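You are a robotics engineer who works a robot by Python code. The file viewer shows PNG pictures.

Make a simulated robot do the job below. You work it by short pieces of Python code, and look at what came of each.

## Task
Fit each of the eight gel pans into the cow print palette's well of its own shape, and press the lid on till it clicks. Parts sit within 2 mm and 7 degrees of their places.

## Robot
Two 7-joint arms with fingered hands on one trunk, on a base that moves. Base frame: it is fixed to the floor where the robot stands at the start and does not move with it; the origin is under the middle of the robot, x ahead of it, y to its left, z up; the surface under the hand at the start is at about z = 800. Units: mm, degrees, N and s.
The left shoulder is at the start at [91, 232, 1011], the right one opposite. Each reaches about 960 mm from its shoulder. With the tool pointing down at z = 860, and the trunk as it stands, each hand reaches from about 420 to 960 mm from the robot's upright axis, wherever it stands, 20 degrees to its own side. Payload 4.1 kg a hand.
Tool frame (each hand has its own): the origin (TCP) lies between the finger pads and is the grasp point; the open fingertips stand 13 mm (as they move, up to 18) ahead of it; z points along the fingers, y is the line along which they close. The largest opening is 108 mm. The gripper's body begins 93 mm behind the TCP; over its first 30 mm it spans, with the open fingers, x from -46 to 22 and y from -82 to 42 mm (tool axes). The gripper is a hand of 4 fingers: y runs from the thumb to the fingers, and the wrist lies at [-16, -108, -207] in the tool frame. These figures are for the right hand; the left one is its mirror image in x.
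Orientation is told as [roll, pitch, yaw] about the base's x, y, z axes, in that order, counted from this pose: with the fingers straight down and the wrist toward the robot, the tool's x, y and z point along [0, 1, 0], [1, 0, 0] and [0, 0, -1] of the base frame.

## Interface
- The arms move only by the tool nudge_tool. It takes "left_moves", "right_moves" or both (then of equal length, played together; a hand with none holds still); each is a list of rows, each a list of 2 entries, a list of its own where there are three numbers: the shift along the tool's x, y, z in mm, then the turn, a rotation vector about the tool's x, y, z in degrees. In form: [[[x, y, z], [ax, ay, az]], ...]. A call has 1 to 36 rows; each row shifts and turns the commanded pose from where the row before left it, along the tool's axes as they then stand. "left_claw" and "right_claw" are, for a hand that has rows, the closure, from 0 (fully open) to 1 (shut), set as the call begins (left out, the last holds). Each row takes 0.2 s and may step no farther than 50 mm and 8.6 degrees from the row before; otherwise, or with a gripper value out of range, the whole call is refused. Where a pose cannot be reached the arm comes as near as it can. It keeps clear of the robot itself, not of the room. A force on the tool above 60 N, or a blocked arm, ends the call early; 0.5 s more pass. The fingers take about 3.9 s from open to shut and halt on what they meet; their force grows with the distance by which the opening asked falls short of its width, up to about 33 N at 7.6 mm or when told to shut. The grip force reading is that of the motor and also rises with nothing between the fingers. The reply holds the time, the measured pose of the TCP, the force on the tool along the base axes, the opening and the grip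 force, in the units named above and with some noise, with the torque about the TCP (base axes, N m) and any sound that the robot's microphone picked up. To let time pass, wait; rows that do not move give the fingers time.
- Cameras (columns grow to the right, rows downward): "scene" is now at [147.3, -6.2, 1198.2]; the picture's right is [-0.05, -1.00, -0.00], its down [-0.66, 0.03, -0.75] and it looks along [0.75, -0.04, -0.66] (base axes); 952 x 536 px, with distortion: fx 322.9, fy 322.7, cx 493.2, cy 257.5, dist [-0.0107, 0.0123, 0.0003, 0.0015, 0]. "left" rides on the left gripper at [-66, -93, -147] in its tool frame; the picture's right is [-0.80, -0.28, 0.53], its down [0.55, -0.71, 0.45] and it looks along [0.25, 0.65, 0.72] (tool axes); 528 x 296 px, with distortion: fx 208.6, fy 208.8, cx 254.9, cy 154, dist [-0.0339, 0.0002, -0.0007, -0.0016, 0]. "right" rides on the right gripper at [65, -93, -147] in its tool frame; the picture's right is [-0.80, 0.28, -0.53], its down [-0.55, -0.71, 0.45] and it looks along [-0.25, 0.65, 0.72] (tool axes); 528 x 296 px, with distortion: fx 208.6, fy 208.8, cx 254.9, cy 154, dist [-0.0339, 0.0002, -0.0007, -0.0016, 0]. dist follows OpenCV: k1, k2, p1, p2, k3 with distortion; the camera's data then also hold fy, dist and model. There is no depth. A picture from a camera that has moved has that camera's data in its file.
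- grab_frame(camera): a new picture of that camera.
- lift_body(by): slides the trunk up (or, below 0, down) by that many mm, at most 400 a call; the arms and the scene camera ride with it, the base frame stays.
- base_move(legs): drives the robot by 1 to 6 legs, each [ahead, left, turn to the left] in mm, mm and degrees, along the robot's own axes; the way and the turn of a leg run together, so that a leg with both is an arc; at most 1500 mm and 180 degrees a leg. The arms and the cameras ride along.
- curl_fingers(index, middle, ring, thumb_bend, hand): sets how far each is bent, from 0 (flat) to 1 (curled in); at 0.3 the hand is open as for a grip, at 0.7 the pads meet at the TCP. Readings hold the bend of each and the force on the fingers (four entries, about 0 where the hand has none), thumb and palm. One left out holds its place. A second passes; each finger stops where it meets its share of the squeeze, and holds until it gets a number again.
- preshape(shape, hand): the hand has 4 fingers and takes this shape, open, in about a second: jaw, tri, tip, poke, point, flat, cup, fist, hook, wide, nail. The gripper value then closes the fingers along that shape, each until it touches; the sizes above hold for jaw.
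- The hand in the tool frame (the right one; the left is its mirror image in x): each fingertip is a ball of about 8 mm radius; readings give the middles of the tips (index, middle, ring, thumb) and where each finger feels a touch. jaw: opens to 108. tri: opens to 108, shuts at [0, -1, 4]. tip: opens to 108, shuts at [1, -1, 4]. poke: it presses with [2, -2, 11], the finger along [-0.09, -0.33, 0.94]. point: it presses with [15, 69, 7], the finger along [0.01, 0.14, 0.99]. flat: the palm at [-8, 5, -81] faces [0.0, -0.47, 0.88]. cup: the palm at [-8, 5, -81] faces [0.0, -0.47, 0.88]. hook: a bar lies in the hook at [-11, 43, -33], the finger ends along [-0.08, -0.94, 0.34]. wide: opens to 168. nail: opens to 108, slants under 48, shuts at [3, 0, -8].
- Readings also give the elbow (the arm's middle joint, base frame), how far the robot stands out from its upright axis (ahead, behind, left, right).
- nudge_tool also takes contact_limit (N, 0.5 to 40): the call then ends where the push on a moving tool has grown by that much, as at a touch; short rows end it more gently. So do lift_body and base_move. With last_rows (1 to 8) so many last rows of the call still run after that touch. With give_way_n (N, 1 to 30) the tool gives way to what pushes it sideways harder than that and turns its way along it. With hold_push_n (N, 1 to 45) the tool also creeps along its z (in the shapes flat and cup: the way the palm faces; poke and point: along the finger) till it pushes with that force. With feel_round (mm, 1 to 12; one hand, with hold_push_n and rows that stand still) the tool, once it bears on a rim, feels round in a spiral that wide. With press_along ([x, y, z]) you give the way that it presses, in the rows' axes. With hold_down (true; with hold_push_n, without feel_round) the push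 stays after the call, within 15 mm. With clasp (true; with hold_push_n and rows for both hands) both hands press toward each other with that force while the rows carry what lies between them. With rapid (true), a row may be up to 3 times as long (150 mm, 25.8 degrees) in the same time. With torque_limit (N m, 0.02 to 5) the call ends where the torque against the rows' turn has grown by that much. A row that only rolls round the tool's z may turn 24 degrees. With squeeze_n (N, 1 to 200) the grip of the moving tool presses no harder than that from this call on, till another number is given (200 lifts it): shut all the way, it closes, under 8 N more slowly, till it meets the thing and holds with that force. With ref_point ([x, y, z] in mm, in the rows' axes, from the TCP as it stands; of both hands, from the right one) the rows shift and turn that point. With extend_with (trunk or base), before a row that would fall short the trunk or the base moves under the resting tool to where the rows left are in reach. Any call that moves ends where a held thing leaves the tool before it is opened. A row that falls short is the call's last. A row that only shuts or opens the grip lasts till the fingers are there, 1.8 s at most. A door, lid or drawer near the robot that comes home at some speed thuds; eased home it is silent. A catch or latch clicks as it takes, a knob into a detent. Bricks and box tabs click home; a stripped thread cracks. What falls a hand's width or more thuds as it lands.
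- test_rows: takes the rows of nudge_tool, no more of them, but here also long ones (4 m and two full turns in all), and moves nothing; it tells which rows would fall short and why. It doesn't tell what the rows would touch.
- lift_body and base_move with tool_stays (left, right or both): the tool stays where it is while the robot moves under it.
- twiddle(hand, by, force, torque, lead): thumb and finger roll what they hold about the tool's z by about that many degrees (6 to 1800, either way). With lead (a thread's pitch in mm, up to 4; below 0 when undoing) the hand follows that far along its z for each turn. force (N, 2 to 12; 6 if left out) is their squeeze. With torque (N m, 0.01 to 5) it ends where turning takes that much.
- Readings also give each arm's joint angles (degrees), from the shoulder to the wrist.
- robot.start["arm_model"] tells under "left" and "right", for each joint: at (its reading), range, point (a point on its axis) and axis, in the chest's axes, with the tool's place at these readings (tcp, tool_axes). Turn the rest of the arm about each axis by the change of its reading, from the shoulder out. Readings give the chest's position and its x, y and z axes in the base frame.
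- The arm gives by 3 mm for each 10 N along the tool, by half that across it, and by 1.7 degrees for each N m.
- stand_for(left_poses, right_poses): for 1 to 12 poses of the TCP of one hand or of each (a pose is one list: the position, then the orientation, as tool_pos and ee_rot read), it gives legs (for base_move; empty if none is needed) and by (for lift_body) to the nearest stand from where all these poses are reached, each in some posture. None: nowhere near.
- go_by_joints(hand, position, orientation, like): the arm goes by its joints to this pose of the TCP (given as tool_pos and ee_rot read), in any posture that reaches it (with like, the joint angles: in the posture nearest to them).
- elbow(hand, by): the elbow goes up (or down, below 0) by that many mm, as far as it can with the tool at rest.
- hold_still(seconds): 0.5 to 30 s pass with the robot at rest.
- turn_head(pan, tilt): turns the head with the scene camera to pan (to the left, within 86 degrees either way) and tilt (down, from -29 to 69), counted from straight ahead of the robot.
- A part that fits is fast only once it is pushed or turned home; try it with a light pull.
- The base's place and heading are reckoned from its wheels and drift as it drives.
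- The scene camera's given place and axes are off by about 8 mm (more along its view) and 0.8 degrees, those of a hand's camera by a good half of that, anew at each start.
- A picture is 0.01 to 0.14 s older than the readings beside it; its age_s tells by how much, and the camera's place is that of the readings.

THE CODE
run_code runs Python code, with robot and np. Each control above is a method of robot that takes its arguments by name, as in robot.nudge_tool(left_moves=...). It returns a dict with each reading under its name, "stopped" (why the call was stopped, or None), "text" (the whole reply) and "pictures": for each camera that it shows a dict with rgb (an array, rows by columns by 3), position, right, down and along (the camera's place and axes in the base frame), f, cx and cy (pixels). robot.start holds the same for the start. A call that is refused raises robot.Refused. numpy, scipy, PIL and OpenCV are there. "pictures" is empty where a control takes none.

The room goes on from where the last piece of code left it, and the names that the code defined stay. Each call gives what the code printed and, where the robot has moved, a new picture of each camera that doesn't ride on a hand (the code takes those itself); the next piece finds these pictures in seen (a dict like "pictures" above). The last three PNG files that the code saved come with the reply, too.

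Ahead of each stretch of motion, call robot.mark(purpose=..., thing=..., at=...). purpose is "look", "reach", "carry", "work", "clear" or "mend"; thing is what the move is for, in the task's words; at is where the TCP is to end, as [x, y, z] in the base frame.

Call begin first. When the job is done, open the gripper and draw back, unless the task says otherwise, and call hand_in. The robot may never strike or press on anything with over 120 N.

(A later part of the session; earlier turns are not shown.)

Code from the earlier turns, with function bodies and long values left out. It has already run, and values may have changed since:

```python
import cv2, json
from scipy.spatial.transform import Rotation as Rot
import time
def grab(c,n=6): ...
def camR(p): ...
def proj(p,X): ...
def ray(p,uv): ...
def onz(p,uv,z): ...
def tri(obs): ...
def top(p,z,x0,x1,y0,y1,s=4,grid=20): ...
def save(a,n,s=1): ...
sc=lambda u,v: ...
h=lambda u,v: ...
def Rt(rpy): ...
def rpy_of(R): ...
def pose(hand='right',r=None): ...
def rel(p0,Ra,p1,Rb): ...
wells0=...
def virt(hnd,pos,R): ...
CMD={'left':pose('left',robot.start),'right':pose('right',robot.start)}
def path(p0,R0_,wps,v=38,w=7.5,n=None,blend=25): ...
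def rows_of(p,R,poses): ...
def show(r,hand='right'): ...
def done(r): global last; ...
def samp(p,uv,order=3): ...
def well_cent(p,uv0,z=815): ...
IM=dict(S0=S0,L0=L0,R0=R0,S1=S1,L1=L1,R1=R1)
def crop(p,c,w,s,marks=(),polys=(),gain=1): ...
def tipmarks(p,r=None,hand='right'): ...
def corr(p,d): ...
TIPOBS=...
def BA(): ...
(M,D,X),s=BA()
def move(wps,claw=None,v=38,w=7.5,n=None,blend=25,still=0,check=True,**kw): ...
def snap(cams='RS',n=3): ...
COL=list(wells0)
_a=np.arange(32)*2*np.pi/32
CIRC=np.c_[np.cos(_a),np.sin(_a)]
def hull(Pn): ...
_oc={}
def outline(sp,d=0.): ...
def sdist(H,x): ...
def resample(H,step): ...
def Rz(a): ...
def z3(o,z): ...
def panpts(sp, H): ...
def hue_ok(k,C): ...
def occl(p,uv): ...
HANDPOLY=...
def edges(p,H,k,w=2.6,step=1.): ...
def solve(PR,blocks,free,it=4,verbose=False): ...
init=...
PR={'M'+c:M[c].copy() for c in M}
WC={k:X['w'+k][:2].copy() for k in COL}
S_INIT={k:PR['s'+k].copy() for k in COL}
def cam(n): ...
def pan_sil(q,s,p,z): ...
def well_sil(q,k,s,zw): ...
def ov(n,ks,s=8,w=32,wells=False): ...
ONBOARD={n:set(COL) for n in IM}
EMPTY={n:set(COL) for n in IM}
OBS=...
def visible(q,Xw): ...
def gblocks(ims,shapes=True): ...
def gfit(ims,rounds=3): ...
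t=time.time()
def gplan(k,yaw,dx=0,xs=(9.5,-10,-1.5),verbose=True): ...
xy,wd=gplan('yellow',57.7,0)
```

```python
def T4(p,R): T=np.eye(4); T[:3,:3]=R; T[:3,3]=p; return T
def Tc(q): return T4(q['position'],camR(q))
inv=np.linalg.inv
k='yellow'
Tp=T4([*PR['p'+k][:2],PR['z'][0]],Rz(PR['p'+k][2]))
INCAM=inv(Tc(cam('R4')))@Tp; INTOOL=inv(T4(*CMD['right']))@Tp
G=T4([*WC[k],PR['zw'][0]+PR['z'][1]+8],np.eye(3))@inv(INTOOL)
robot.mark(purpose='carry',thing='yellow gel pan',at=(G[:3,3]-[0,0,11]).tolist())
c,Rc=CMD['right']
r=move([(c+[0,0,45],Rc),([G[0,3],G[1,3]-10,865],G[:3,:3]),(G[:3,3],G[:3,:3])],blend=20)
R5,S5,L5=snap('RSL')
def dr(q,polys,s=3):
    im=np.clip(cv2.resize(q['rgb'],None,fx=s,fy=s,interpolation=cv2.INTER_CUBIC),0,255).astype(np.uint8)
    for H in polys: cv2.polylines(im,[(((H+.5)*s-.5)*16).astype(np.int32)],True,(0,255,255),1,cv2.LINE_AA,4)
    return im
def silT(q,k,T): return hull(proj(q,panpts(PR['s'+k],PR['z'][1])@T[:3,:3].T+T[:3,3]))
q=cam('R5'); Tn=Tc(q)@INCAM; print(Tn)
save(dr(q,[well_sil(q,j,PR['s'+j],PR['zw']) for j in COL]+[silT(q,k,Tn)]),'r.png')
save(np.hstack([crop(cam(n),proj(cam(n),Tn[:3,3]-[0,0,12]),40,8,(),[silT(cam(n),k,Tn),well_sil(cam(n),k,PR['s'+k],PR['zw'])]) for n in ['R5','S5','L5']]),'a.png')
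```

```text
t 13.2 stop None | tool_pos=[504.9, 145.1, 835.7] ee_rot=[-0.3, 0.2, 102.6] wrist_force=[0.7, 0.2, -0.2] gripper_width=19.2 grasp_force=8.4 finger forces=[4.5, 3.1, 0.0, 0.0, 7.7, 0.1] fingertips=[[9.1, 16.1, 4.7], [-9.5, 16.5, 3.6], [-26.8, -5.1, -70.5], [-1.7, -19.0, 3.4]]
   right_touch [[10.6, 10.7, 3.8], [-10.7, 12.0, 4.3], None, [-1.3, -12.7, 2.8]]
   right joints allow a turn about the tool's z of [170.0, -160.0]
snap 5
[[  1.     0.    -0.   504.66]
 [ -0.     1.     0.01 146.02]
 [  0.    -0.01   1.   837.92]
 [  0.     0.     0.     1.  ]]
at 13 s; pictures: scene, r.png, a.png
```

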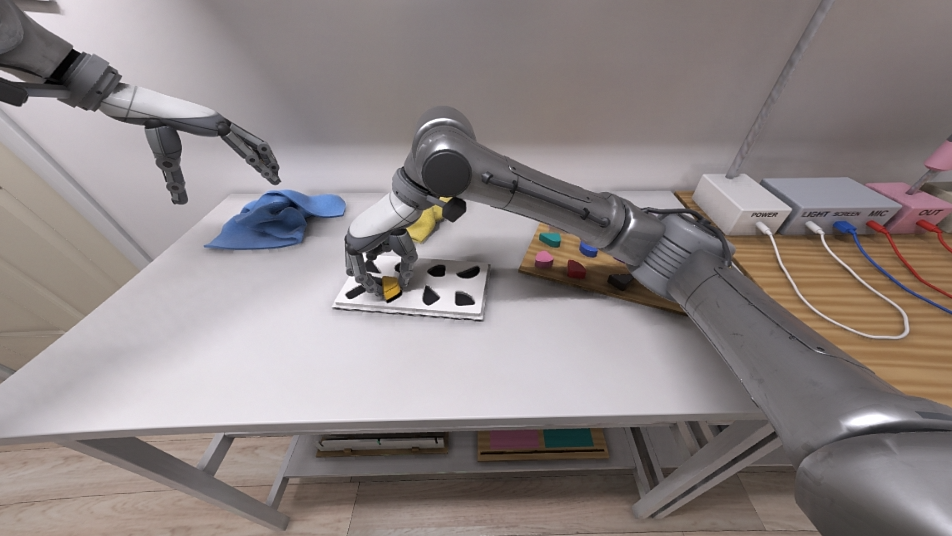

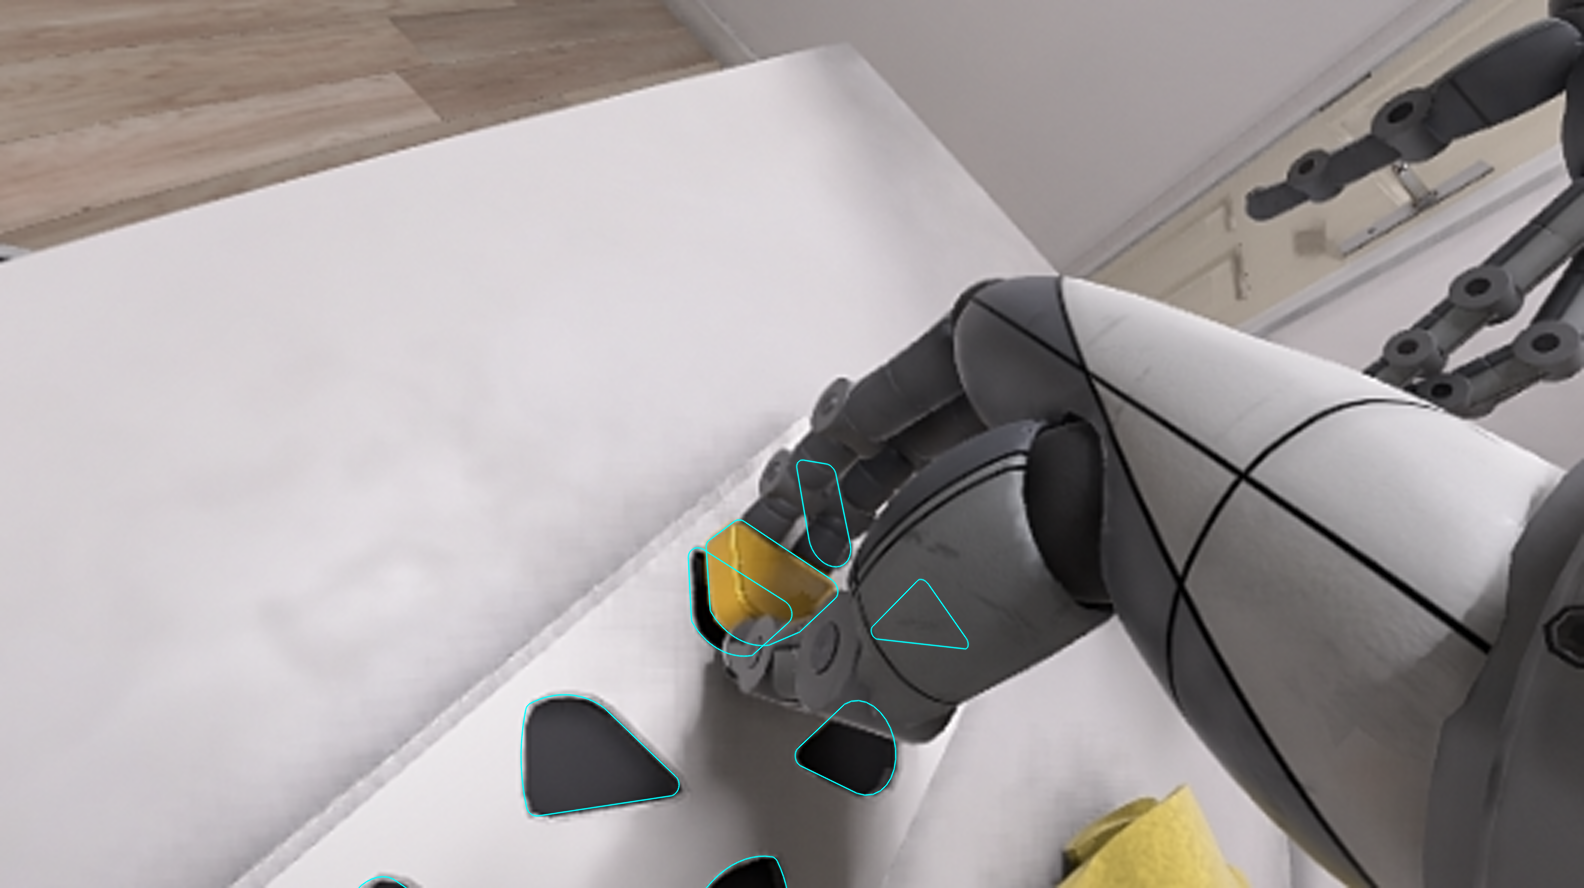

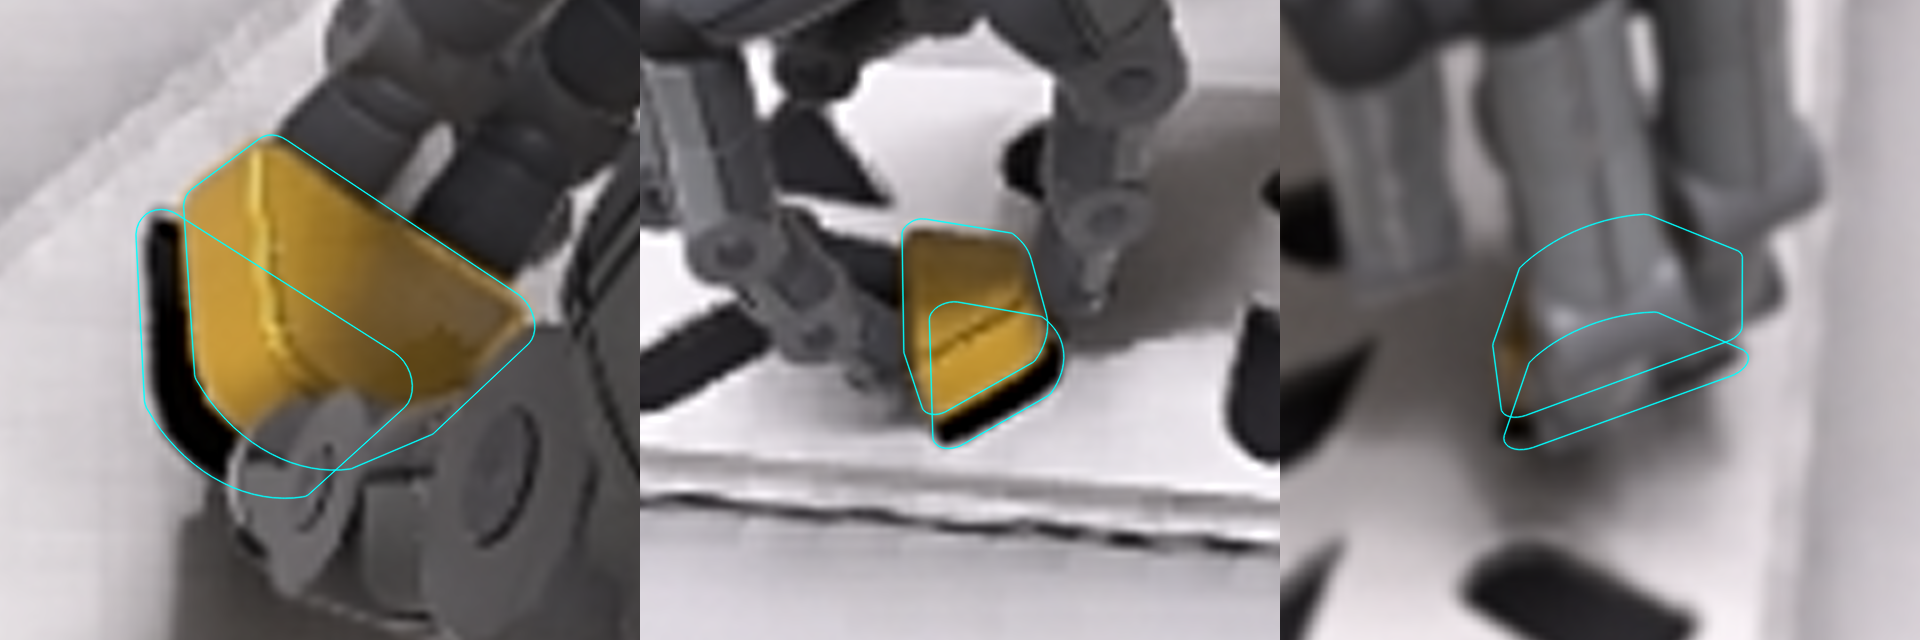

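```python
for n in ['R3','S3']: ONBOARD[n]=set(COL); EMPTY[n]=set(COL)
for n in ['R4','S4']: ONBOARD[n]=set(COL)-{'yellow'}; EMPTY[n]=set(COL)
for n in ['R5','S5','L5']: ONBOARD[n]={'pink','teal','red'}; EMPTY[n]=set(COL)
gfit(list(IM),3)
def dT(d): return T4(d[:3],Rot.from_rotvec(np.radians(d[3:])).as_matrix())
def fit_held(k,ns,T0,sig=(1.5,1.5,1.,2,2,3),wide=True):
    P_={'d':np.zeros(6)}; qs=[cam(n) for n in ns]; Es={}
    for w in ([4,3.2,2.6,2.6] if wide else [2.6,2.6]):
        B=[(lambda d:d/np.array(sig),['d'],0)]
        for n,q in zip(ns,qs):
            E=edges(q,silT(q,k,T0@dT(P_['d'])),k,w); Es[n]=E; sg=dict(scene=.7,right=.6,left=1.4)[q['cam']]; b=PR['B'+q['cam']][0]
            if len(E)>5: B.append((lambda d,q=q,E=E,sg=sg,b=b:(sdist(silT(q,k,T0@dT(d)),E)-b)/sg,['d'],.8 if w<3 else 2))
        A,_=solve(P_,B,['d'],3)
    print('held d',P_['d'],'+-',np.sqrt(np.diag(inv(A))),[len(Es[n]) for n in ns])
    return T0@dT(P_['d']),Es
def report(k,T):
    b=T[:3,3]-T[:3,2]*PR['z'][1]; e=Rot.from_matrix(T[:3,:3]).as_euler('xyz',degrees=True)
    print(k,'bottom - well',b-[*WC[k],PR['zw'][0]],'rpy',e); return b-[*WC[k],PR['zw'][0]],e
def view(k,ns,T,Es,name='a.png'):
    save(np.hstack([crop(cam(n),proj(cam(n),T[:3,3]-[0,0,10]),32,10,Es.get(n,()),[silT(cam(n),k,T),well_sil(cam(n),k,PR['s'+k],PR['zw'])]) for n in ns]),name)
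k='yellow'; Tp=T4([*PR['p'+k][:2],PR['z'][0]],Rz(PR['p'+k][2])); INCAM=inv(Tc(cam('R4')))@Tp
ns=['R5','S5','L5']; T0=Tc(cam('R5'))@INCAM; report(k,T0)
T,Es=fit_held(k,ns,T0); report(k,T); view(k,ns,T,Es)
save(np.hstack([crop(R5,(198,250),40,10),ov('R5',['teal'],10,40,True)]),'b.png')
```

```text
665.6 553.6 542.6 539.6 539.8 540.2 
Bleft [-0.08 -0.43] +- [0.11 0.06]
Bright [-0.04 -0.16] +- [0.08 0.05]
Bscene [-0.06 -0.2 ] +- [0.06 0.04]
DL0 [ 0.35 -0.04 -0.01  0.02  0.05 -0.05]
DL1 [-0.47  0.28  0.13 -0.01 -0.08  0.03]
DL5 [ 0.16  0.14 -0.   -0.03  0.03  0.01]
DR0 [ 0.1   0.32 -0.58 -0.08  0.01  0.02]
DR1 [-0.12  0.22  0.6  -0.02 -0.09 -0.02]
DR2 [ 0.31 -0.02  0.56  0.01  0.01  0.04]
DR3 [-0.19 -0.2  -0.37  0.02  0.04 -0.02]
DR4 [-0.02 -0.13 -0.35  0.02  0.03 -0.05]
DR5 [-0.23 -0.15  0.19  0.03 -0.03 -0.02]
DS0 [ 0.13 -0.18  0.05 -0.02 -0.01  0.  ]
DS1 [ 0.04  0.09  0.08  0.   -0.01 -0.  ]
DS2 [0.   0.02 0.01 0.01 0.   0.  ]
DS3 [-0.17  0.04 -0.27  0.    0.02  0.  ]
DS4 [-0.06  0.02 -0.13  0.    0.01  0.  ]
DS5 [ 0.02  0.02  0.23  0.   -0.01 -0.02]
Mleft [ 0.91  9.55  7.35 -0.32  0.04 -0.18] +- [0.99 0.8  1.24 0.12 0.18 0.1 ]
Mright [-3.77  1.15  3.03 -0.28 -0.4  -0.7 ] +- [0.52 0.54 0.68 0.07 0.08 0.07]
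Mscene [-2.78  0.33 -4.63  0.08 -0.07 -0.62] +- [0.88 0.75 0.81 0.07 0.08 0.06]
pblack [ 516.46 -237.27   54.83]
pblue [ 606.17 -198.76 -100.12]
pbrown [ 553.11 -325.26  -70.53]
ppink [ 574.28 -111.37   26.86]
ppurple [ 578.61 -263.08   95.34]
pred [ 546.98 -162.89  -14.17]
pteal [ 633.52 -137.12   44.99]
pyellow [ 494.62 -300.11  -45.32]
z [823.66  16.14] +- [0.68 0.15]
zw [812.67   0.72] +- [0.68 0.13]
yellow bottom - well [-0.46  1.21  8.41] rpy [-0.43 -0.06 -0.44]
held d [-1.28  0.6  -0.31 -0.09 -0.41  1.9 ] +- [0.42 0.57 0.91 1.97 1.9  2.29] [24, 0, 0]
yellow bottom - well [-1.63  1.79  8.1 ] rpy [-0.53 -0.45  1.47]
at 13 s; pictures: a.png, b.png
```

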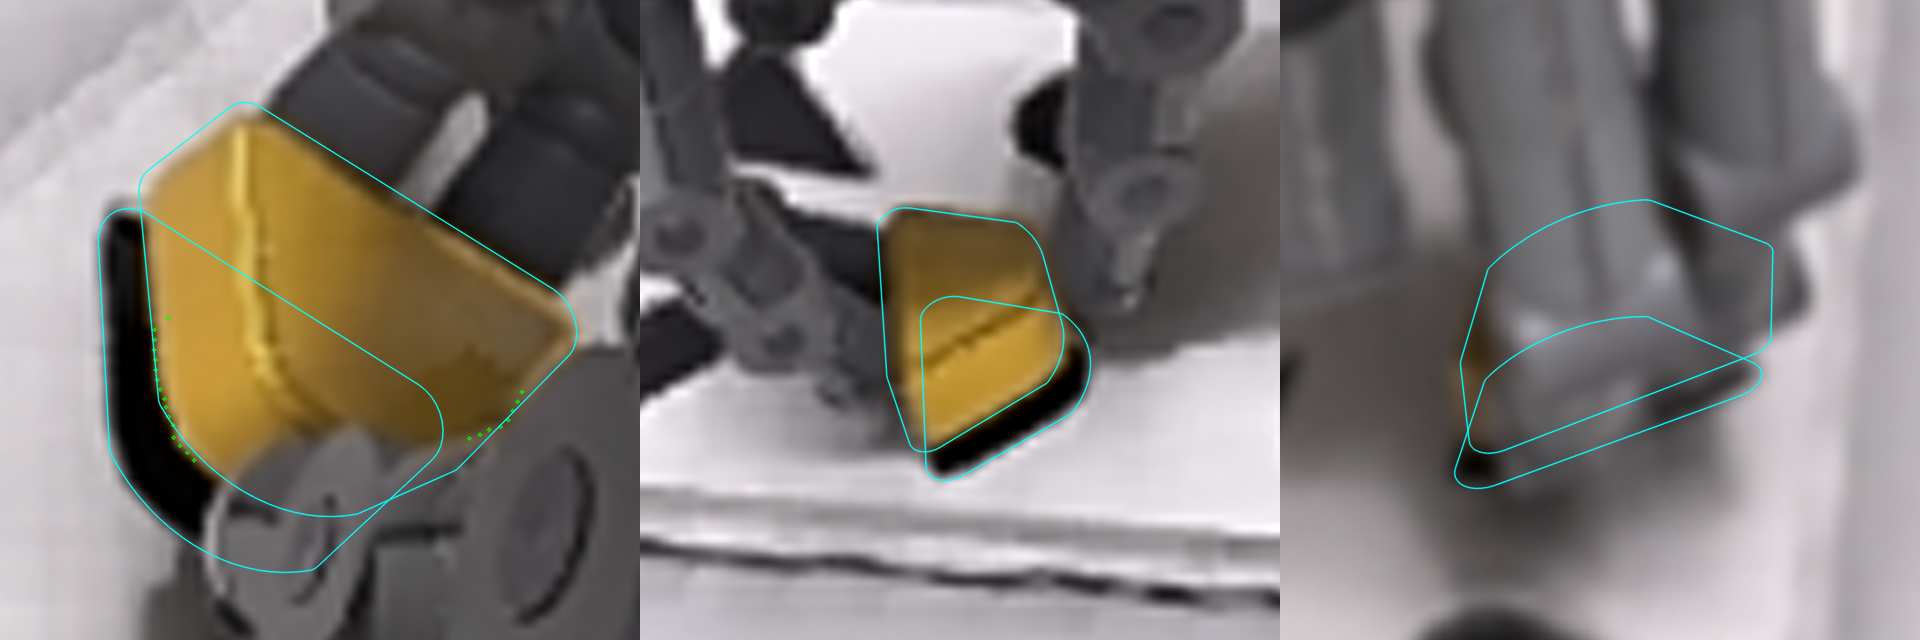

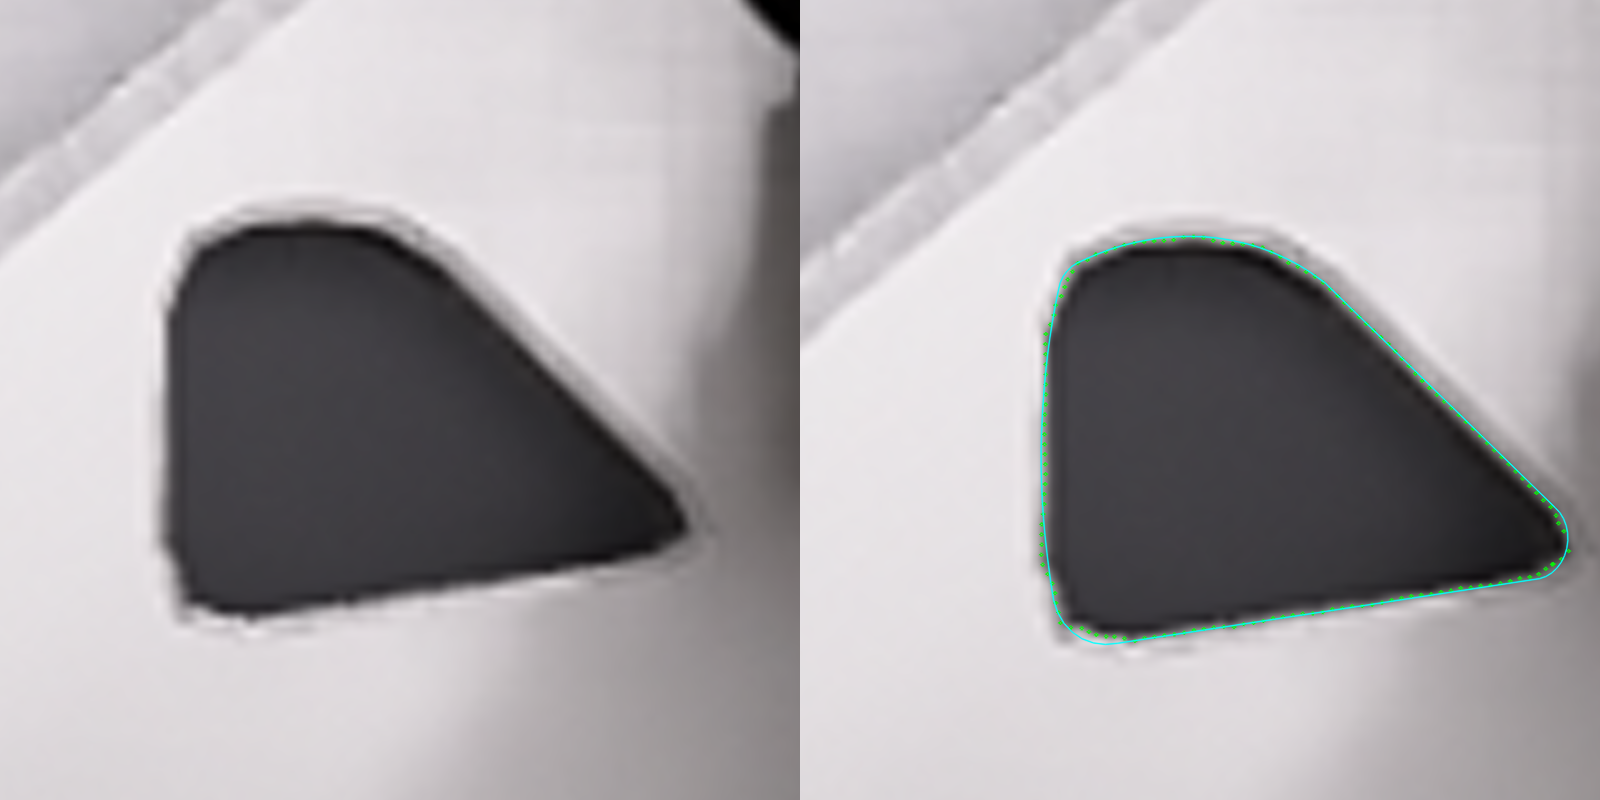

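```python
def hue2(k,C):
    r,g,b=(C+3).T
    if k=='yellow': return (r>1.6*b)&(g>1.35*b)&(r-b>25)
    if k=='brown': return (r>1.18*g)&(r-g>9)&(r<2.2*g)&(g<1.45*b)&(r<150)
    if k=='black': return hue_ok(k,C)
    return hue_ok(k,C)&(np.ptp(C,axis=1)>15) if k!='red' else (r>1.7*g)&(r>1.6*b)&(r-g>20)
def occl2(p,uv,Xc):
    r=p['r']; p_,R_=pose('right',r); T=np.array(r['right_fingertips']); bad=np.zeros(len(uv),bool)
    vd=(Xc-p['position'])[:2]; vd/=np.linalg.norm(vd)
    for i,dv,rad in [(0,[0,4,-25],7.5),(1,[0,4,-25],7.5),(3,[-3,-22,-25],9.)]:
        Xs=p_+(T[i]+np.outer(np.linspace(0,1.6,9),dv))@R_.T; dep=(Xs-p['position'])@p['along']
        if (Xs[0]-Xc)[:2]@vd>6: continue
        bad|=(np.linalg.norm(uv[:,None]-proj(p,Xs),axis=2)<rad*p['f']/dep+1.5).any(1)
    if p['cam']=='right':
        bad|=np.linalg.norm(uv-[274,214],axis=1)<17
        for j,x in enumerate(uv):
            if cv2.pointPolygonTest(HANDPOLY,(float(x[0]),float(x[1])),True)>-2: bad[j]=True
    return bad
def edges2(p,H,k,Xc,w=2.6):
    x,nn=resample(H,1.); t=np.arange(-w-.4,w+.41,.2); pr=samp(p,x[:,None]+nn[:,None]*t[:,None])
    Ci=pr[:,:5].mean(1); Co=pr[:,-5:].mean(1); W=np.eye(3)-(.6 if k!='black' else 0)/3
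    d=(Co-Ci)@W; b=np.einsum('ntj,nj->nt',(pr-Ci[:,None])@W,d)/((d*d).sum(1)[:,None]+1e-9)
    ok=hue2(k,Ci)&~hue2(k,Co)&(np.linalg.norm(d,axis=1)>16)&~occl2(p,x,Xc); out=[]
    for j in np.where(ok)[0]:
        c=np.where((b[j,:-1]<.5)&(b[j,1:]>=.5))[0]
        if len(c)!=1: continue
        c=c[0]; out.append(x[j]+nn[j]*(t[c]+.2*(.5-b[j,c])/(b[j,c+1]-b[j,c])))
    return np.array(out).reshape(-1,2)
def fit_held(k,ns,T0,sig=(1.5,1.5,1.,2,2,3),wide=True):
    P_={'d':np.zeros(6)}; qs=[cam(n) for n in ns]; Es={}
    for w in ([4,3.2,2.4,2.2] if wide else [2.4,2.2]):
        B=[(lambda d:d/np.array(sig),['d'],0)]
        for n,q in zip(ns,qs):
            E=edges2(q,silT(q,k,T0@dT(P_['d'])),k,T0[:3,3],w); Es[n]=E; sg=dict(scene=.7,right=.7,left=1.6)[q['cam']]; b=-.1
            if len(E)>5: B.append((lambda d,q=q,E=E,sg=sg,b=b:(sdist(silT(q,k,T0@dT(d)),E)-b)/sg,['d'],.8 if w<3 else 2))
        A,_=solve(P_,B,['d'],3)
    print('held d',P_['d'],'+-',np.sqrt(np.diag(inv(A))),[len(Es[n]) for n in ns])
    return T0@dT(P_['d']),Es
T,Es=fit_held(k,['R5','S5'],T0); report(k,T); view(k,ns,T,Es)
```

```text
held d [-0.54 -0.32  0.18  0.09 -0.18  3.04] +- [0.2  0.31 0.34 1.37 1.09 0.8 ] [86, 45]
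yellow bottom - well [-0.95  0.93  8.6 ] rpy [-0.35 -0.22  2.6 ]
at 13 s; pictures: a.png
```

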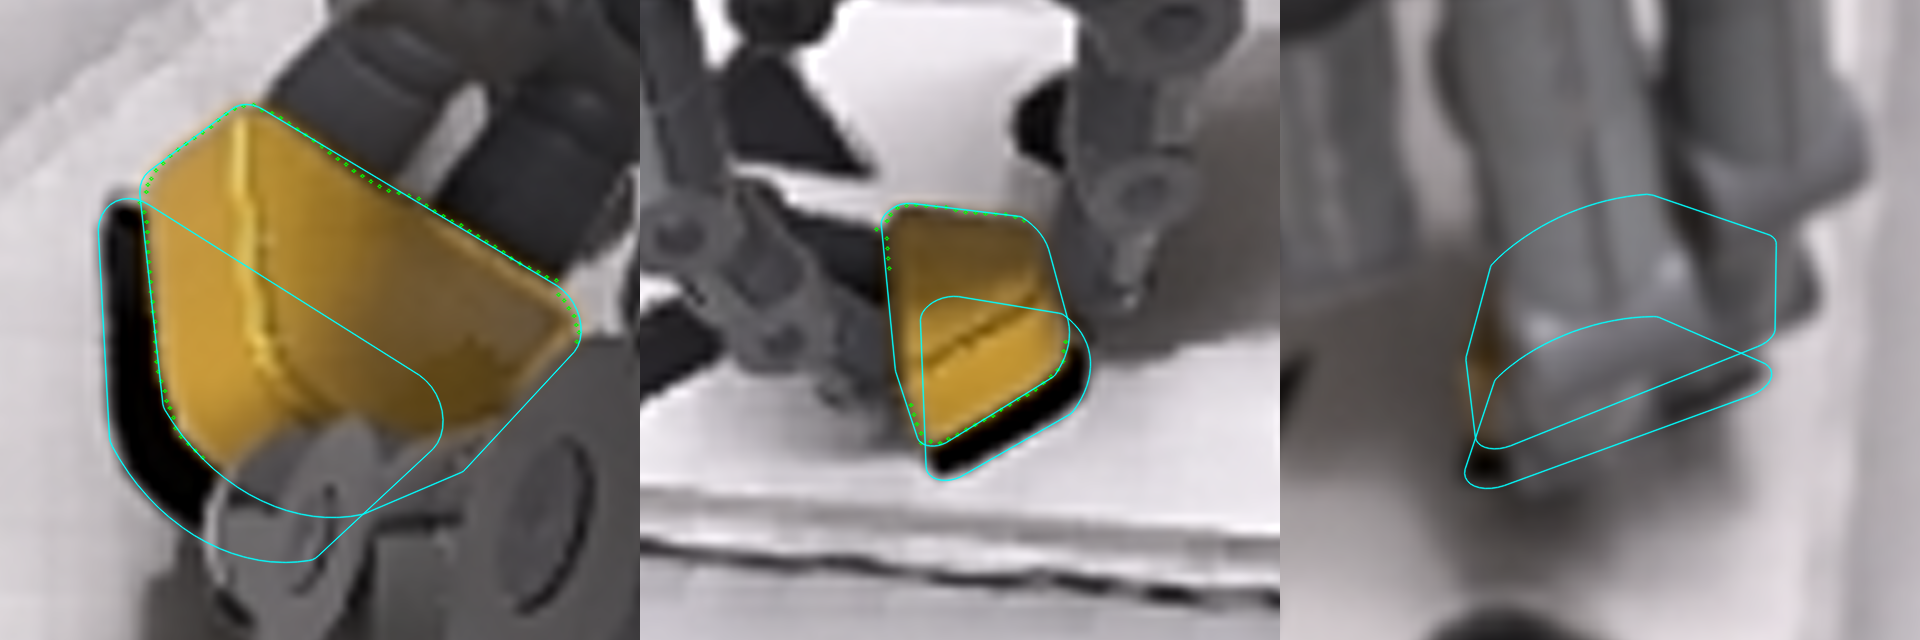

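```python
def insert(k,T,depth=4.5,yawgain=.85,tiltgain=0,lim=3):
    off,e=report(k,T); b=T[:3,3]-T[:3,2]*PR['z'][1]; c,Rc=CMD['right']
    dR=Rot.from_euler('xyz',[-e[0]*tiltgain,-e[1]*tiltgain,-e[2]*yawgain],degrees=True).as_matrix()
    c1=b+dR@(c-b)-off; R1_=dR@Rc
    zs=[(off[2]+3)/2,3,1.5,0,-1.5,-3,-depth]
    ps=[(c1+[0,0,z],R1_) for z in zs]
    r=done(robot.nudge_tool(right_moves=rows_of(c,Rc,ps),contact_limit=lim))
    print('aim',ps[-1][0]); CMD['right']=ps[-1] if not r['stopped'] else pose('right',r)
    return r
INCAM=inv(Tc(cam('R5')))@T
r=insert(k,T)
def locate(ns,empty):
    for n in ns:
        ONBOARD[n]=set(); EMPTY[n]=set(empty)
        for _ in range(3):
            B=gblocks([n]); solve(PR,B,['D'+n],2)
        print(n,PR['D'+n])
ns=[p['name'] for p in snap('RSL')]; locate(ns,set(COL)-{k})
T,Es=fit_held(k,ns[:2],Tc(cam(ns[0]))@INCAM,sig=(.01,)*6); report(k,T); view(k,ns,T,Es)
save(np.hstack([crop(cam(n),proj(cam(n),T[:3,3]-[0,0,10]),32,10) for n in ns]),'b.png')
```

```text
yellow bottom - well [-0.95  0.93  8.6 ] rpy [-0.35 -0.22  2.6 ]
t 15.1 stop stopped in row 7 (right hand): the force on the tool changed by as much as was asked; the commanded pose now lies on the row's line, as far along as the tool got | tool_pos=[506.8, 145.3, 827.2] ee_rot=[-0.1, 0.2, 100.7] wrist_force=[0.4, 0.2, -0.6] gripper_width=19.1 grasp_force=7.8 finger forces=[4.8, 3.1, 0.0, 0.1, 7.6, 0.0] fingertips=[[9.1, 16.1, 4.7], [-9.5, 16.5, 3.6], [-26.8, -5.1, -70.5], [-1.7, -19.0, 3.4]]
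   right_touch [[9.9, 11.7, 5.5], [-10.3, 12.0, 3.4], None, [-1.2, -12.5, 2.9]]
   right joints allow a turn about the tool's z of [170.0, -170.0]
   stopped in row 7 (right hand) the force on the tool changed by as much as was asked; the commanded pose now lies on the row's line, as far along as the tool got
aim [505.5  142.56 823.14]
snap 6
R6 [-0.07 -0.46  0.1   0.05 -0.   -0.01]
S6 [-0.03 -0.    0.02 -0.    0.   -0.  ]
L6 [ 0.17  0.18  0.02 -0.04  0.03  0.02]
held d [-0. -0. -0. -0.  0.  0.] +- [0.01 0.01 0.01 0.01 0.01 0.01] [87, 47]
yellow bottom - well [ 0.71 -0.5  -0.81] rpy [-0.42 -0.14  0.62]
at 15 s; pictures: scene, a.png, b.png
```

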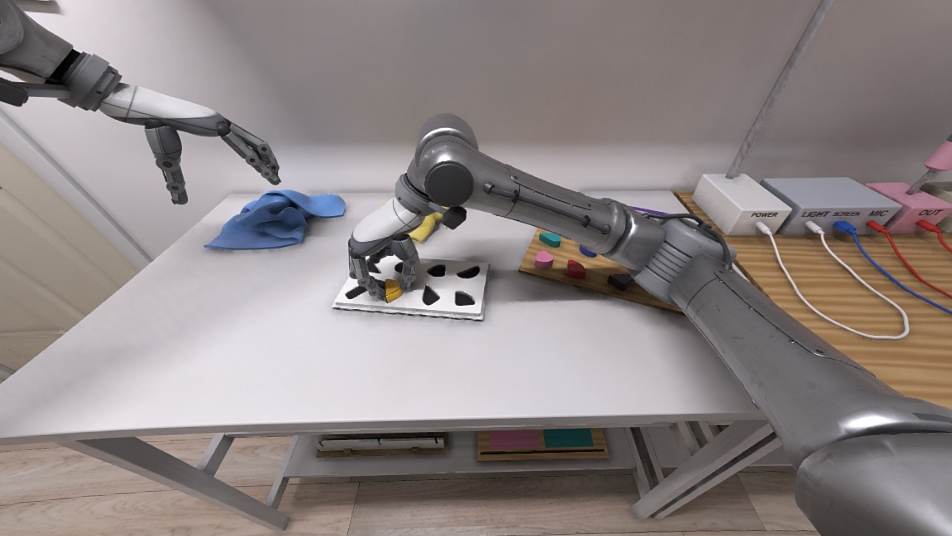

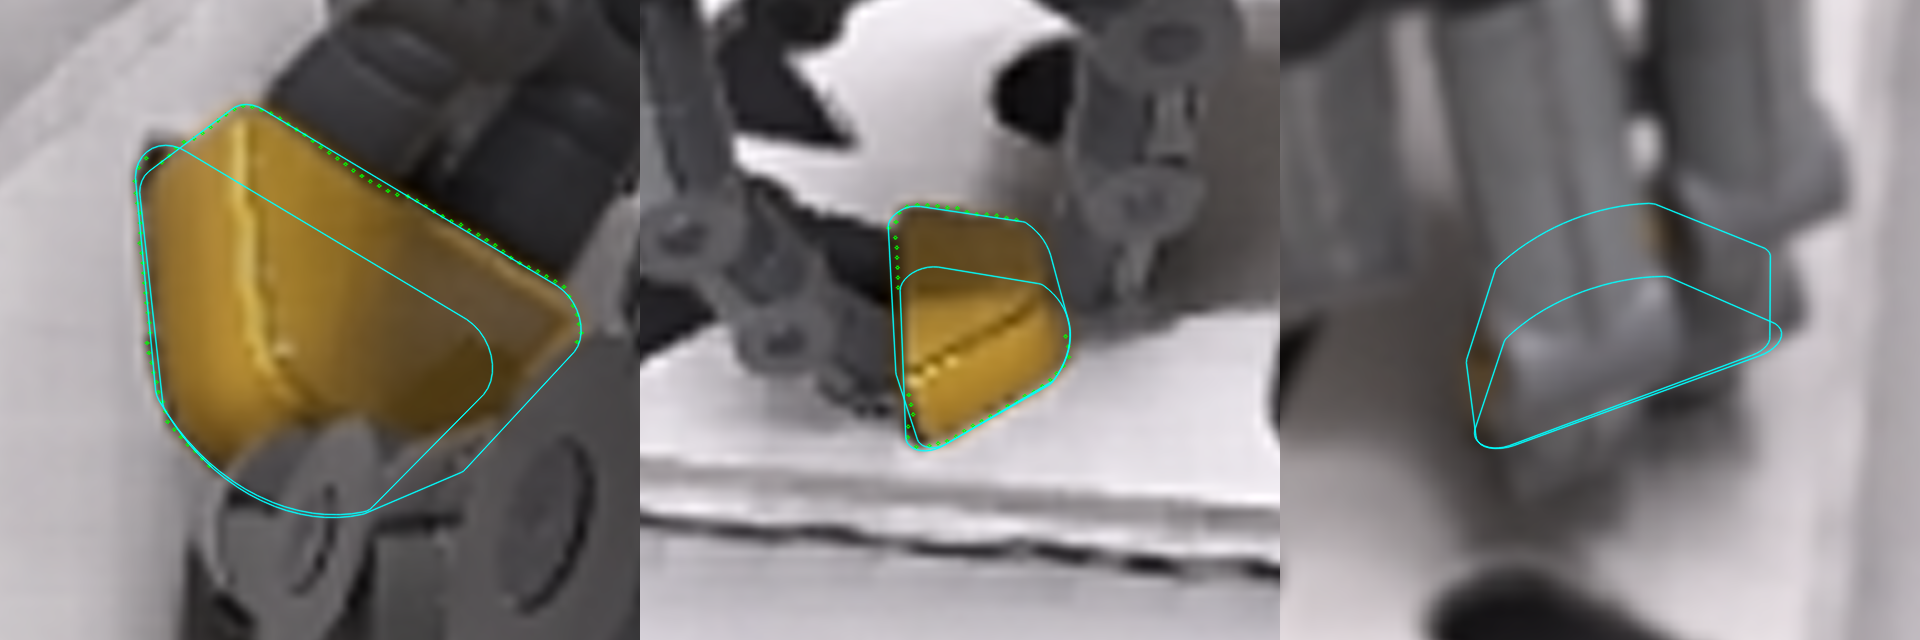

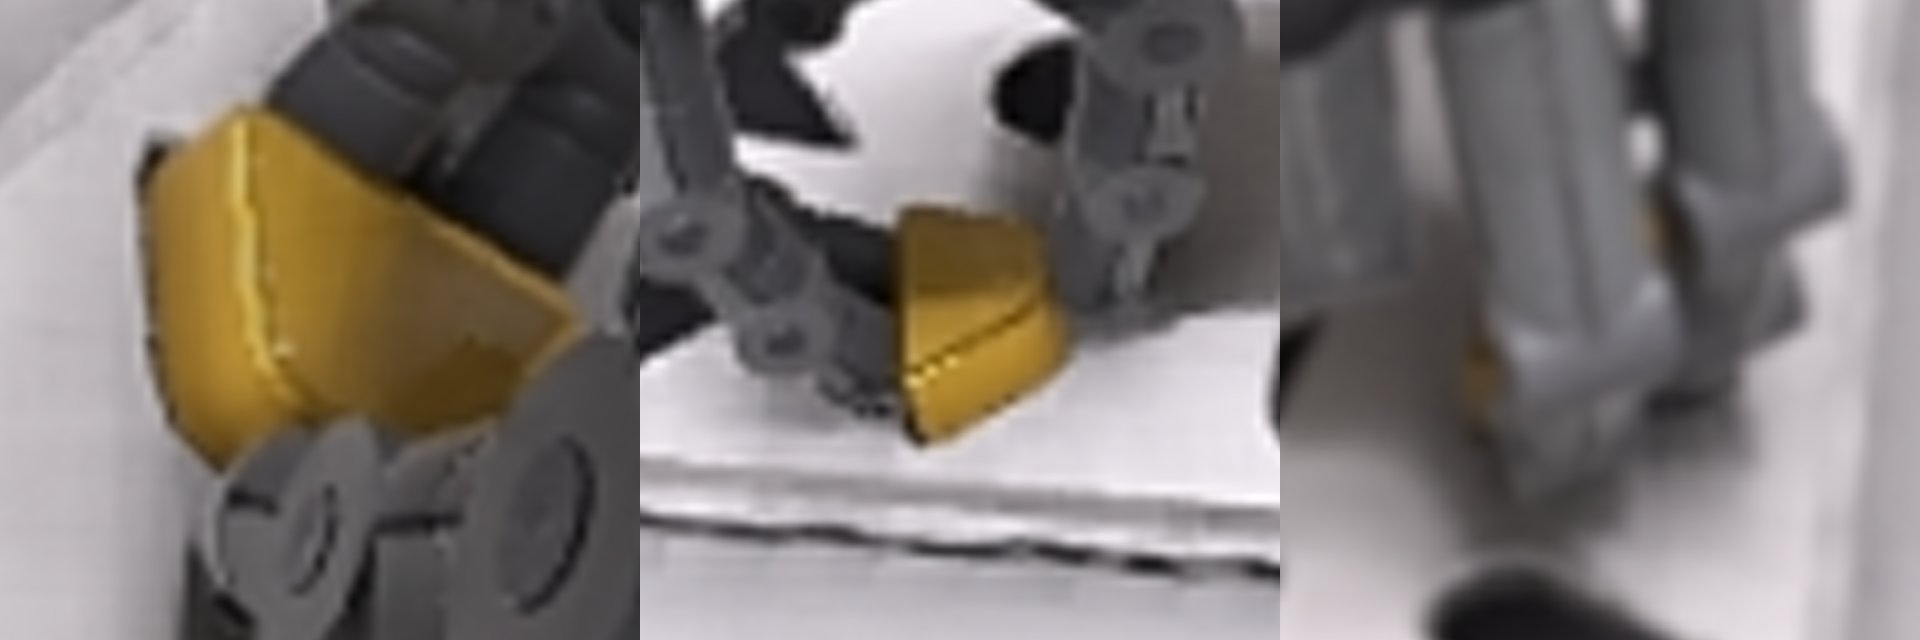

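```python
Rcmd=Rot.from_euler('z',-2.6*.85,degrees=True).as_matrix()@G[:3,:3]
CMD['right']=(np.array([505.5,142.56,826.6]),Rcmd)
robot.mark(purpose='clear',thing='yellow gel pan',at=[505,143,865])
Z=[[0,0,0],[0,0,0]]
r=done(robot.nudge_tool(right_moves=[Z],right_claw=1-32/108))
ns=[p['name'] for p in snap('RSL')]; locate(ns,set(COL)-{k})
def seated_view(k,ns,dep=6,name='b.png',w=32,s=10):
    o=outline(PR['s'+k],-.5)+WC[k]; zt=PR['zw'][0]+PR['z'][1]-dep
    save(np.hstack([crop(cam(n),proj(cam(n),[*WC[k],818]),w,s,proj(cam(n),z3(resample(o,3)[0],zt-.5))) for n in ns]),name)
seated_view(k,ns)
```

```text
t 16.6 stop None | tool_pos=[506.9, 145.2, 827.2] ee_rot=[-0.1, 0.2, 100.7] wrist_force=[0.1, 0.1, 0.1] gripper_width=32.3 grasp_force=0.1 finger forces=[0.1, 0.0, 0.0, 0.1, 0.3, 0.0] fingertips=[[9.1, 26.5, 4.2], [-8.6, 23.1, 3.6], [-27.2, -7.6, -60.3], [-1.3, -24.6, 2.6]]
   left_mean force [0.1, 0.05, 0.1]
   right_mean force [-0.09, -0.03, 0.89]
   right_touch [None, None, None, [1.9, -29.0, 13.9]]
   right joints allow a turn about the tool's z of [170.0, -170.0]
snap 7
R7 [-0.07 -0.45  0.08  0.06 -0.   -0.01]
S7 [-0.04 -0.01  0.1  -0.    0.01  0.  ]
L7 [ 0.19  0.15 -0.02 -0.03  0.04  0.01]
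at 17 s; pictures: scene, b.png
```

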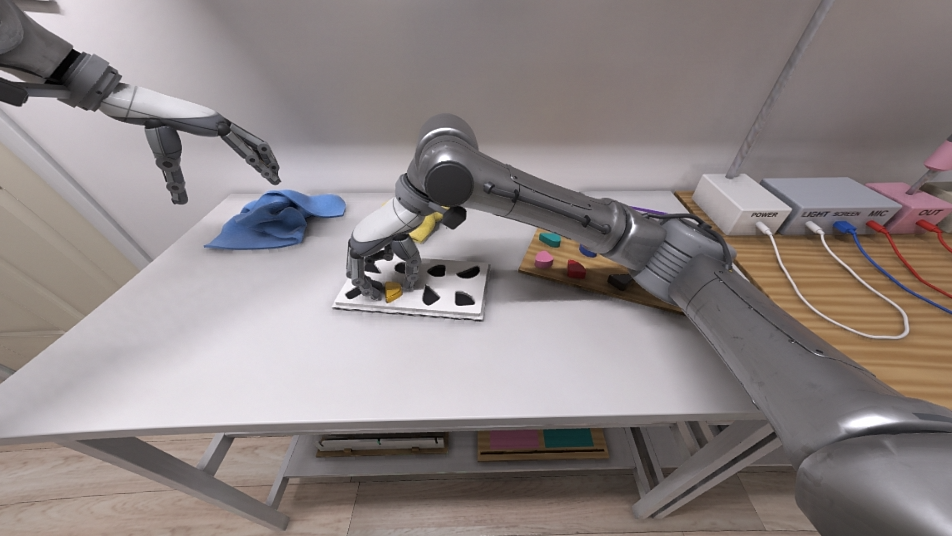

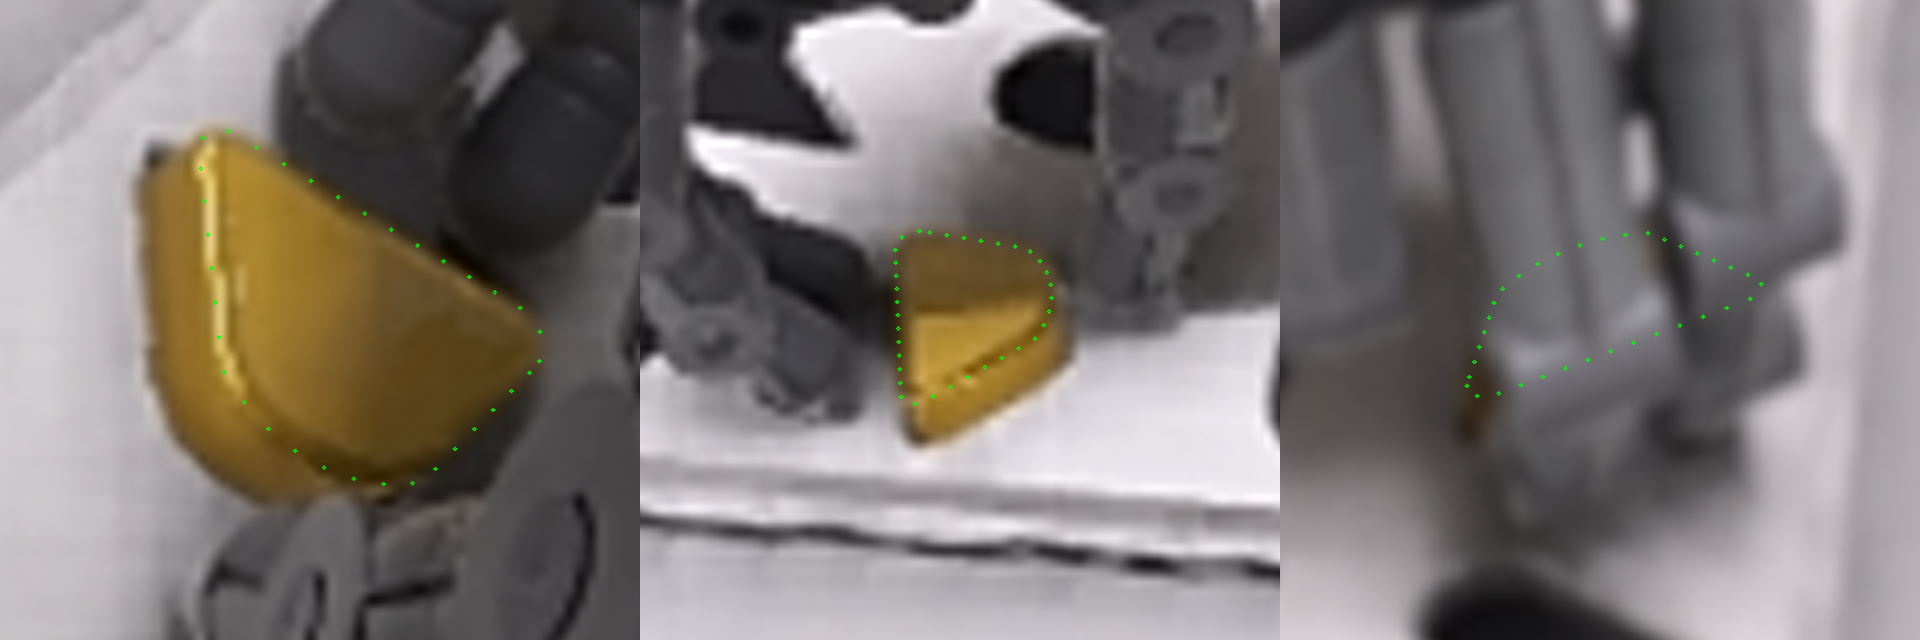

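```python
PLACED=['yellow']
def gq(k,yaw,dx):
    p=PR['p'+k]; o=outline(PR['s'+k],6.2)@Rz(p[2])[:2,:2].T; A=Rt([0,0,yaw])[:2,:2]; o=hull(o@A-[dx,0]); x,nn=resample(o,.1); ys=[];an=[]
    for xx,sg in zip((9.6,-9.8,-1.6),[1,1,-1]):
        i=np.argmin(np.abs(x[:,0]-xx)+100*(nn[:,1]*sg<0)); ys.append(x[i,1]); an.append(np.degrees(np.arcsin(nn[i,0])))
    return np.array(ys),np.array(an)
for k in COL:
    if k in PLACED: continue
    res=[]
    for yaw in range(-180,180,2):
        tab={dx:gq(k,yaw,dx) for dx in range(-8,9)}
        for dx in range(-7,8):
            ys,an=tab[dx]
            if abs(ys[0]-ys[1])>1.5: continue
            th=max(abs(tab[dx+e][1][2]) for e in(-1,0,1))
            res.append((max(th,abs(an[0]+an[1])/2,.6*abs(an[:2]).max())+3*abs(ys[0]-ys[1])+.3*abs(dx),yaw,dx))
    res.sort(); out=[]
    for s_,yaw,dx in res:
        if all(abs((yaw-y+180)%360-180)>25 for y in out) and len(out)<5:
            out.append(yaw); ys,an=gq(k,yaw,dx); print(k,'score',round(s_),'yaw',yaw,'->',round(yaw-PR['p'+k][2]),'dx',dx,ys.round(1),an.round())
    print()
```

```text
black score 5 yaw 2 -> -53 dx 5 [ 16.2  15.8 -20.9] [-1. -1. -2.]
black score 26 yaw -158 -> -213 dx -5 [ 15.9  15.9 -19.6] [ 17. -40.  21.]
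black score 29 yaw 156 -> 101 dx -1 [ 18.5  17.2 -16.4] [ 39. -26. -25.]
black score 42 yaw 64 -> 9 dx 3 [ 21.2  21.7 -17.6] [ 66. -63.  25.]
black score 46 yaw -70 -> -125 dx 0 [ 21.1  22.2 -20.9] [ 71. -71. -20.]

brown score 11 yaw 90 -> 161 dx 1 [ 17.   16.2 -21.8] [ -0. -13.   6.]
brown score 14 yaw -140 -> -69 dx 2 [ 17.2  17.8 -20. ] [ 19.  -5. -11.]
brown score 18 yaw 50 -> 121 dx -4 [ 17.1  17.1 -19.4] [ 27. -26.  -8.]
brown score 18 yaw -84 -> -13 dx 3 [ 19.7  19.8 -16.9] [ 28. -26.   6.]
brown score 18 yaw -30 -> 41 dx 0 [ 20.7  21.2 -28.4] [ 27. -26.   1.]

pink score 9 yaw -62 -> -89 dx 2 [ 19.4  19.8 -23.6] [ 4.  1. -4.]
pink score 11 yaw 50 -> 23 dx -1 [ 19.   18.8 -21.7] [ 17. -18.  10.]
pink score 12 yaw -152 -> -179 dx 4 [ 18.3  18.2 -21.4] [ 17. -18.  -4.]
pink score 16 yaw 78 -> 51 dx 3 [ 19.8  19.3 -23.5] [ 22. -20.  12.]
pink score 17 yaw 24 -> -3 dx -4 [ 19.9  20.2 -19.5] [ 20. -25.  -6.]

blue score 2 yaw -72 -> 28 dx 0 [ 16.1  15.7 -17.8] [-1. -1. -0.]
blue score 12 yaw 98 -> 198 dx -1 [ 16.1  16.2 -15.7] [ 19. -20.  -9.]
blue score 18 yaw 124 -> 224 dx 3 [ 16.7  16.6 -16.2] [ 23. -17.  17.]
blue score 27 yaw -176 -> -76 dx 7 [ 23.6  22.7 -27.6] [ 37. -27.  20.]
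blue score 30 yaw 26 -> 126 dx -6 [ 22.3  23.2 -27.7] [ 26. -42. -26.]

purple score 0 yaw 138 -> 43 dx 0 [ 15.5  15.5 -15.1] [-0. -0.  0.]
purple score 1 yaw -42 -> -137 dx 0 [ 15.1  15.  -15.5] [-0. -0.  0.]
purple score 15 yaw -134 -> -229 dx 0 [ 24.   24.3 -28.2] [ 21. -24.  -2.]
purple score 22 yaw 54 -> -41 dx -1 [ 24.7  24.8 -25.6] [ 36. -36.  -2.]
purple score 29 yaw 26 -> -69 dx 5 [ 23.8  23.6 -25.4] [ 41. -39.  26.]

teal score 9 yaw -4 -> -49 dx -3 [ 17.   17.1 -20.5] [  1. -13.   3.]
teal score 16 yaw 168 -> 123 dx 6 [ 17.7  17.7 -18.1] [ 23. -24.  -9.]
teal score 20 yaw 140 -> 95 dx 4 [ 15.1  16.4 -22. ] [ 26.  -8. -12.]
teal score 26 yaw -70 -> -115 dx 0 [ 19.6  19.2 -17.7] [ 42. -23. -22.]
teal score 27 yaw -44 -> -89 dx -3 [ 17.   17.4 -17.1] [ 41. -41.  -5.]

red score 10 yaw -52 -> -38 dx 2 [ 17.1  17.1 -22. ] [ 14. -14.   2.]
red score 16 yaw 162 -> 176 dx -2 [ 18.1  18.4 -21.6] [  6. -24.  13.]
red score 16 yaw -26 -> -12 dx 7 [ 20.1  18.9 -20.4] [ 17. -17.  -6.]
red score 18 yaw -78 -> -64 dx -4 [ 17.4  18.5 -21.3] [ 17. -11. -13.]
red score 20 yaw 88 -> 102 dx 2 [ 18.8  18.1 -20. ] [ 27.  -9. -16.]
at 17 s; pictures: none, as the robot has not moved
```

```python
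LIDP=hull(np.array([PR['Xl'+c][:2] for c in ['NL','NR','FL','FR']]))
def clear(k,yaw,dx,ex=4):
    xy,wd=gplan(k,yaw,dx,verbose=False); hy=wd/2+7.2+ex
    tips=np.array([[9.6,hy-.8],[-9.8,hy-.8],[-2.2,-hy-.8],[-2.5,-hy-3]]); Xw=xy+tips@Rt([0,0,yaw])[:2,:2].T; p=PR['p'+k]
    Xp=(Xw-p[:2])@Rz(p[2])[:2,:2]+WC[k]; a={};b={}
    for j in COL:
        if j==k: continue
        if j not in PLACED: a[j]=sdist(outline(PR['s'+j])@Rz(PR['p'+j][2])[:2,:2].T+PR['p'+j][:2],Xw).min()-8
        b[j]=sdist(outline(PR['s'+j])+WC[j],Xp).min()-8
    a['lid']=sdist(LIDP,Xw).min()-11
    f=lambda d:{j:round(v,1) for j,v in d.items() if v<9}
    c,Rc=CMD['right']; g=np.r_[xy,824]; w_=np.r_[(xy-p[:2])@Rz(p[2])[:2,:2]+WC[k],826]; Rg=Rt([0,0,yaw]); Rw=Rt([0,0,yaw-p[2]])
    t=robot.test_rows(right_moves=rows_of(c,Rc,[(c+[0,0,40],Rc),(g+[0,0,40],Rg),(g,Rg),(g+[0,0,40],Rg),(w_+[0,0,40],Rw),(w_,Rw)]))['text'].split('\n')[0]
    print(k,yaw,round(yaw-p[2]),'w',round(wd),'pick',f(a),'place',f(b),t[:230])
for a in [('purple',138,0),('brown',50,-4),('brown',70,-2),('brown',88,1),('teal',-4,-3),('teal',166,6),('teal',145,4),('red',-52,2),('red',88,2),('pink',50,-1),('pink',36,-2),('pink',24,-4),('blue',-73,0),('black',1,5),('black',153,-1)]: clear(*a)
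print('pole foot',onz(cam('S1'),np.array([730,177.]),850))
```

```text
purple 138 43 w 18 pick {'lid': np.float64(3.8)} place {} every row is in reach
brown 50 121 w 24 pick {'lid': np.float64(5.1)} place {'black': np.float64(6.9)} every row is in reach
brown 70 141 w 24 pick {} place {'black': np.float64(7.3)} every row is in reach
brown 88 159 w 26 pick {} place {} every row is in reach
teal -4 -49 w 25 pick {'lid': np.float64(-0.3)} place {'red': np.float64(7.6)} every row is in reach
teal 166 121 w 24 pick {'lid': np.float64(-1.1)} place {} every row is in reach
teal 145 100 w 25 pick {'lid': np.float64(-3.0)} place {'red': np.float64(4.3)} every row is in reach
red -52 -38 w 27 pick {} place {} every row is in reach
red 88 102 w 26 pick {} place {'teal': np.float64(5.5)} every row is in reach
pink 50 23 w 28 pick {'red': np.float64(7.9)} place {} every row is in reach
pink 36 9 w 27 pick {} place {} every row is in reach
pink 24 -3 w 27 pick {} place {} every row is in reach
blue -73 27 w 21 pick {'lid': np.float64(4.8)} place {} every row is in reach
black 1 -54 w 24 pick {} place {} right hand would fall short: row 2, 3, 4, 5 (row 2: joint 4, 6 at its end (1 is at the shoulder); short by 62.0 mm and 16.0 degrees; another posture of the arm reaches the last pose; with extend_with the robot looks for a place fr
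black 153 98 w 23 pick {} place {} every row is in reach
pole foot [ 812.06 -587.57  850.  ]
at 17 s; pictures: scene
```

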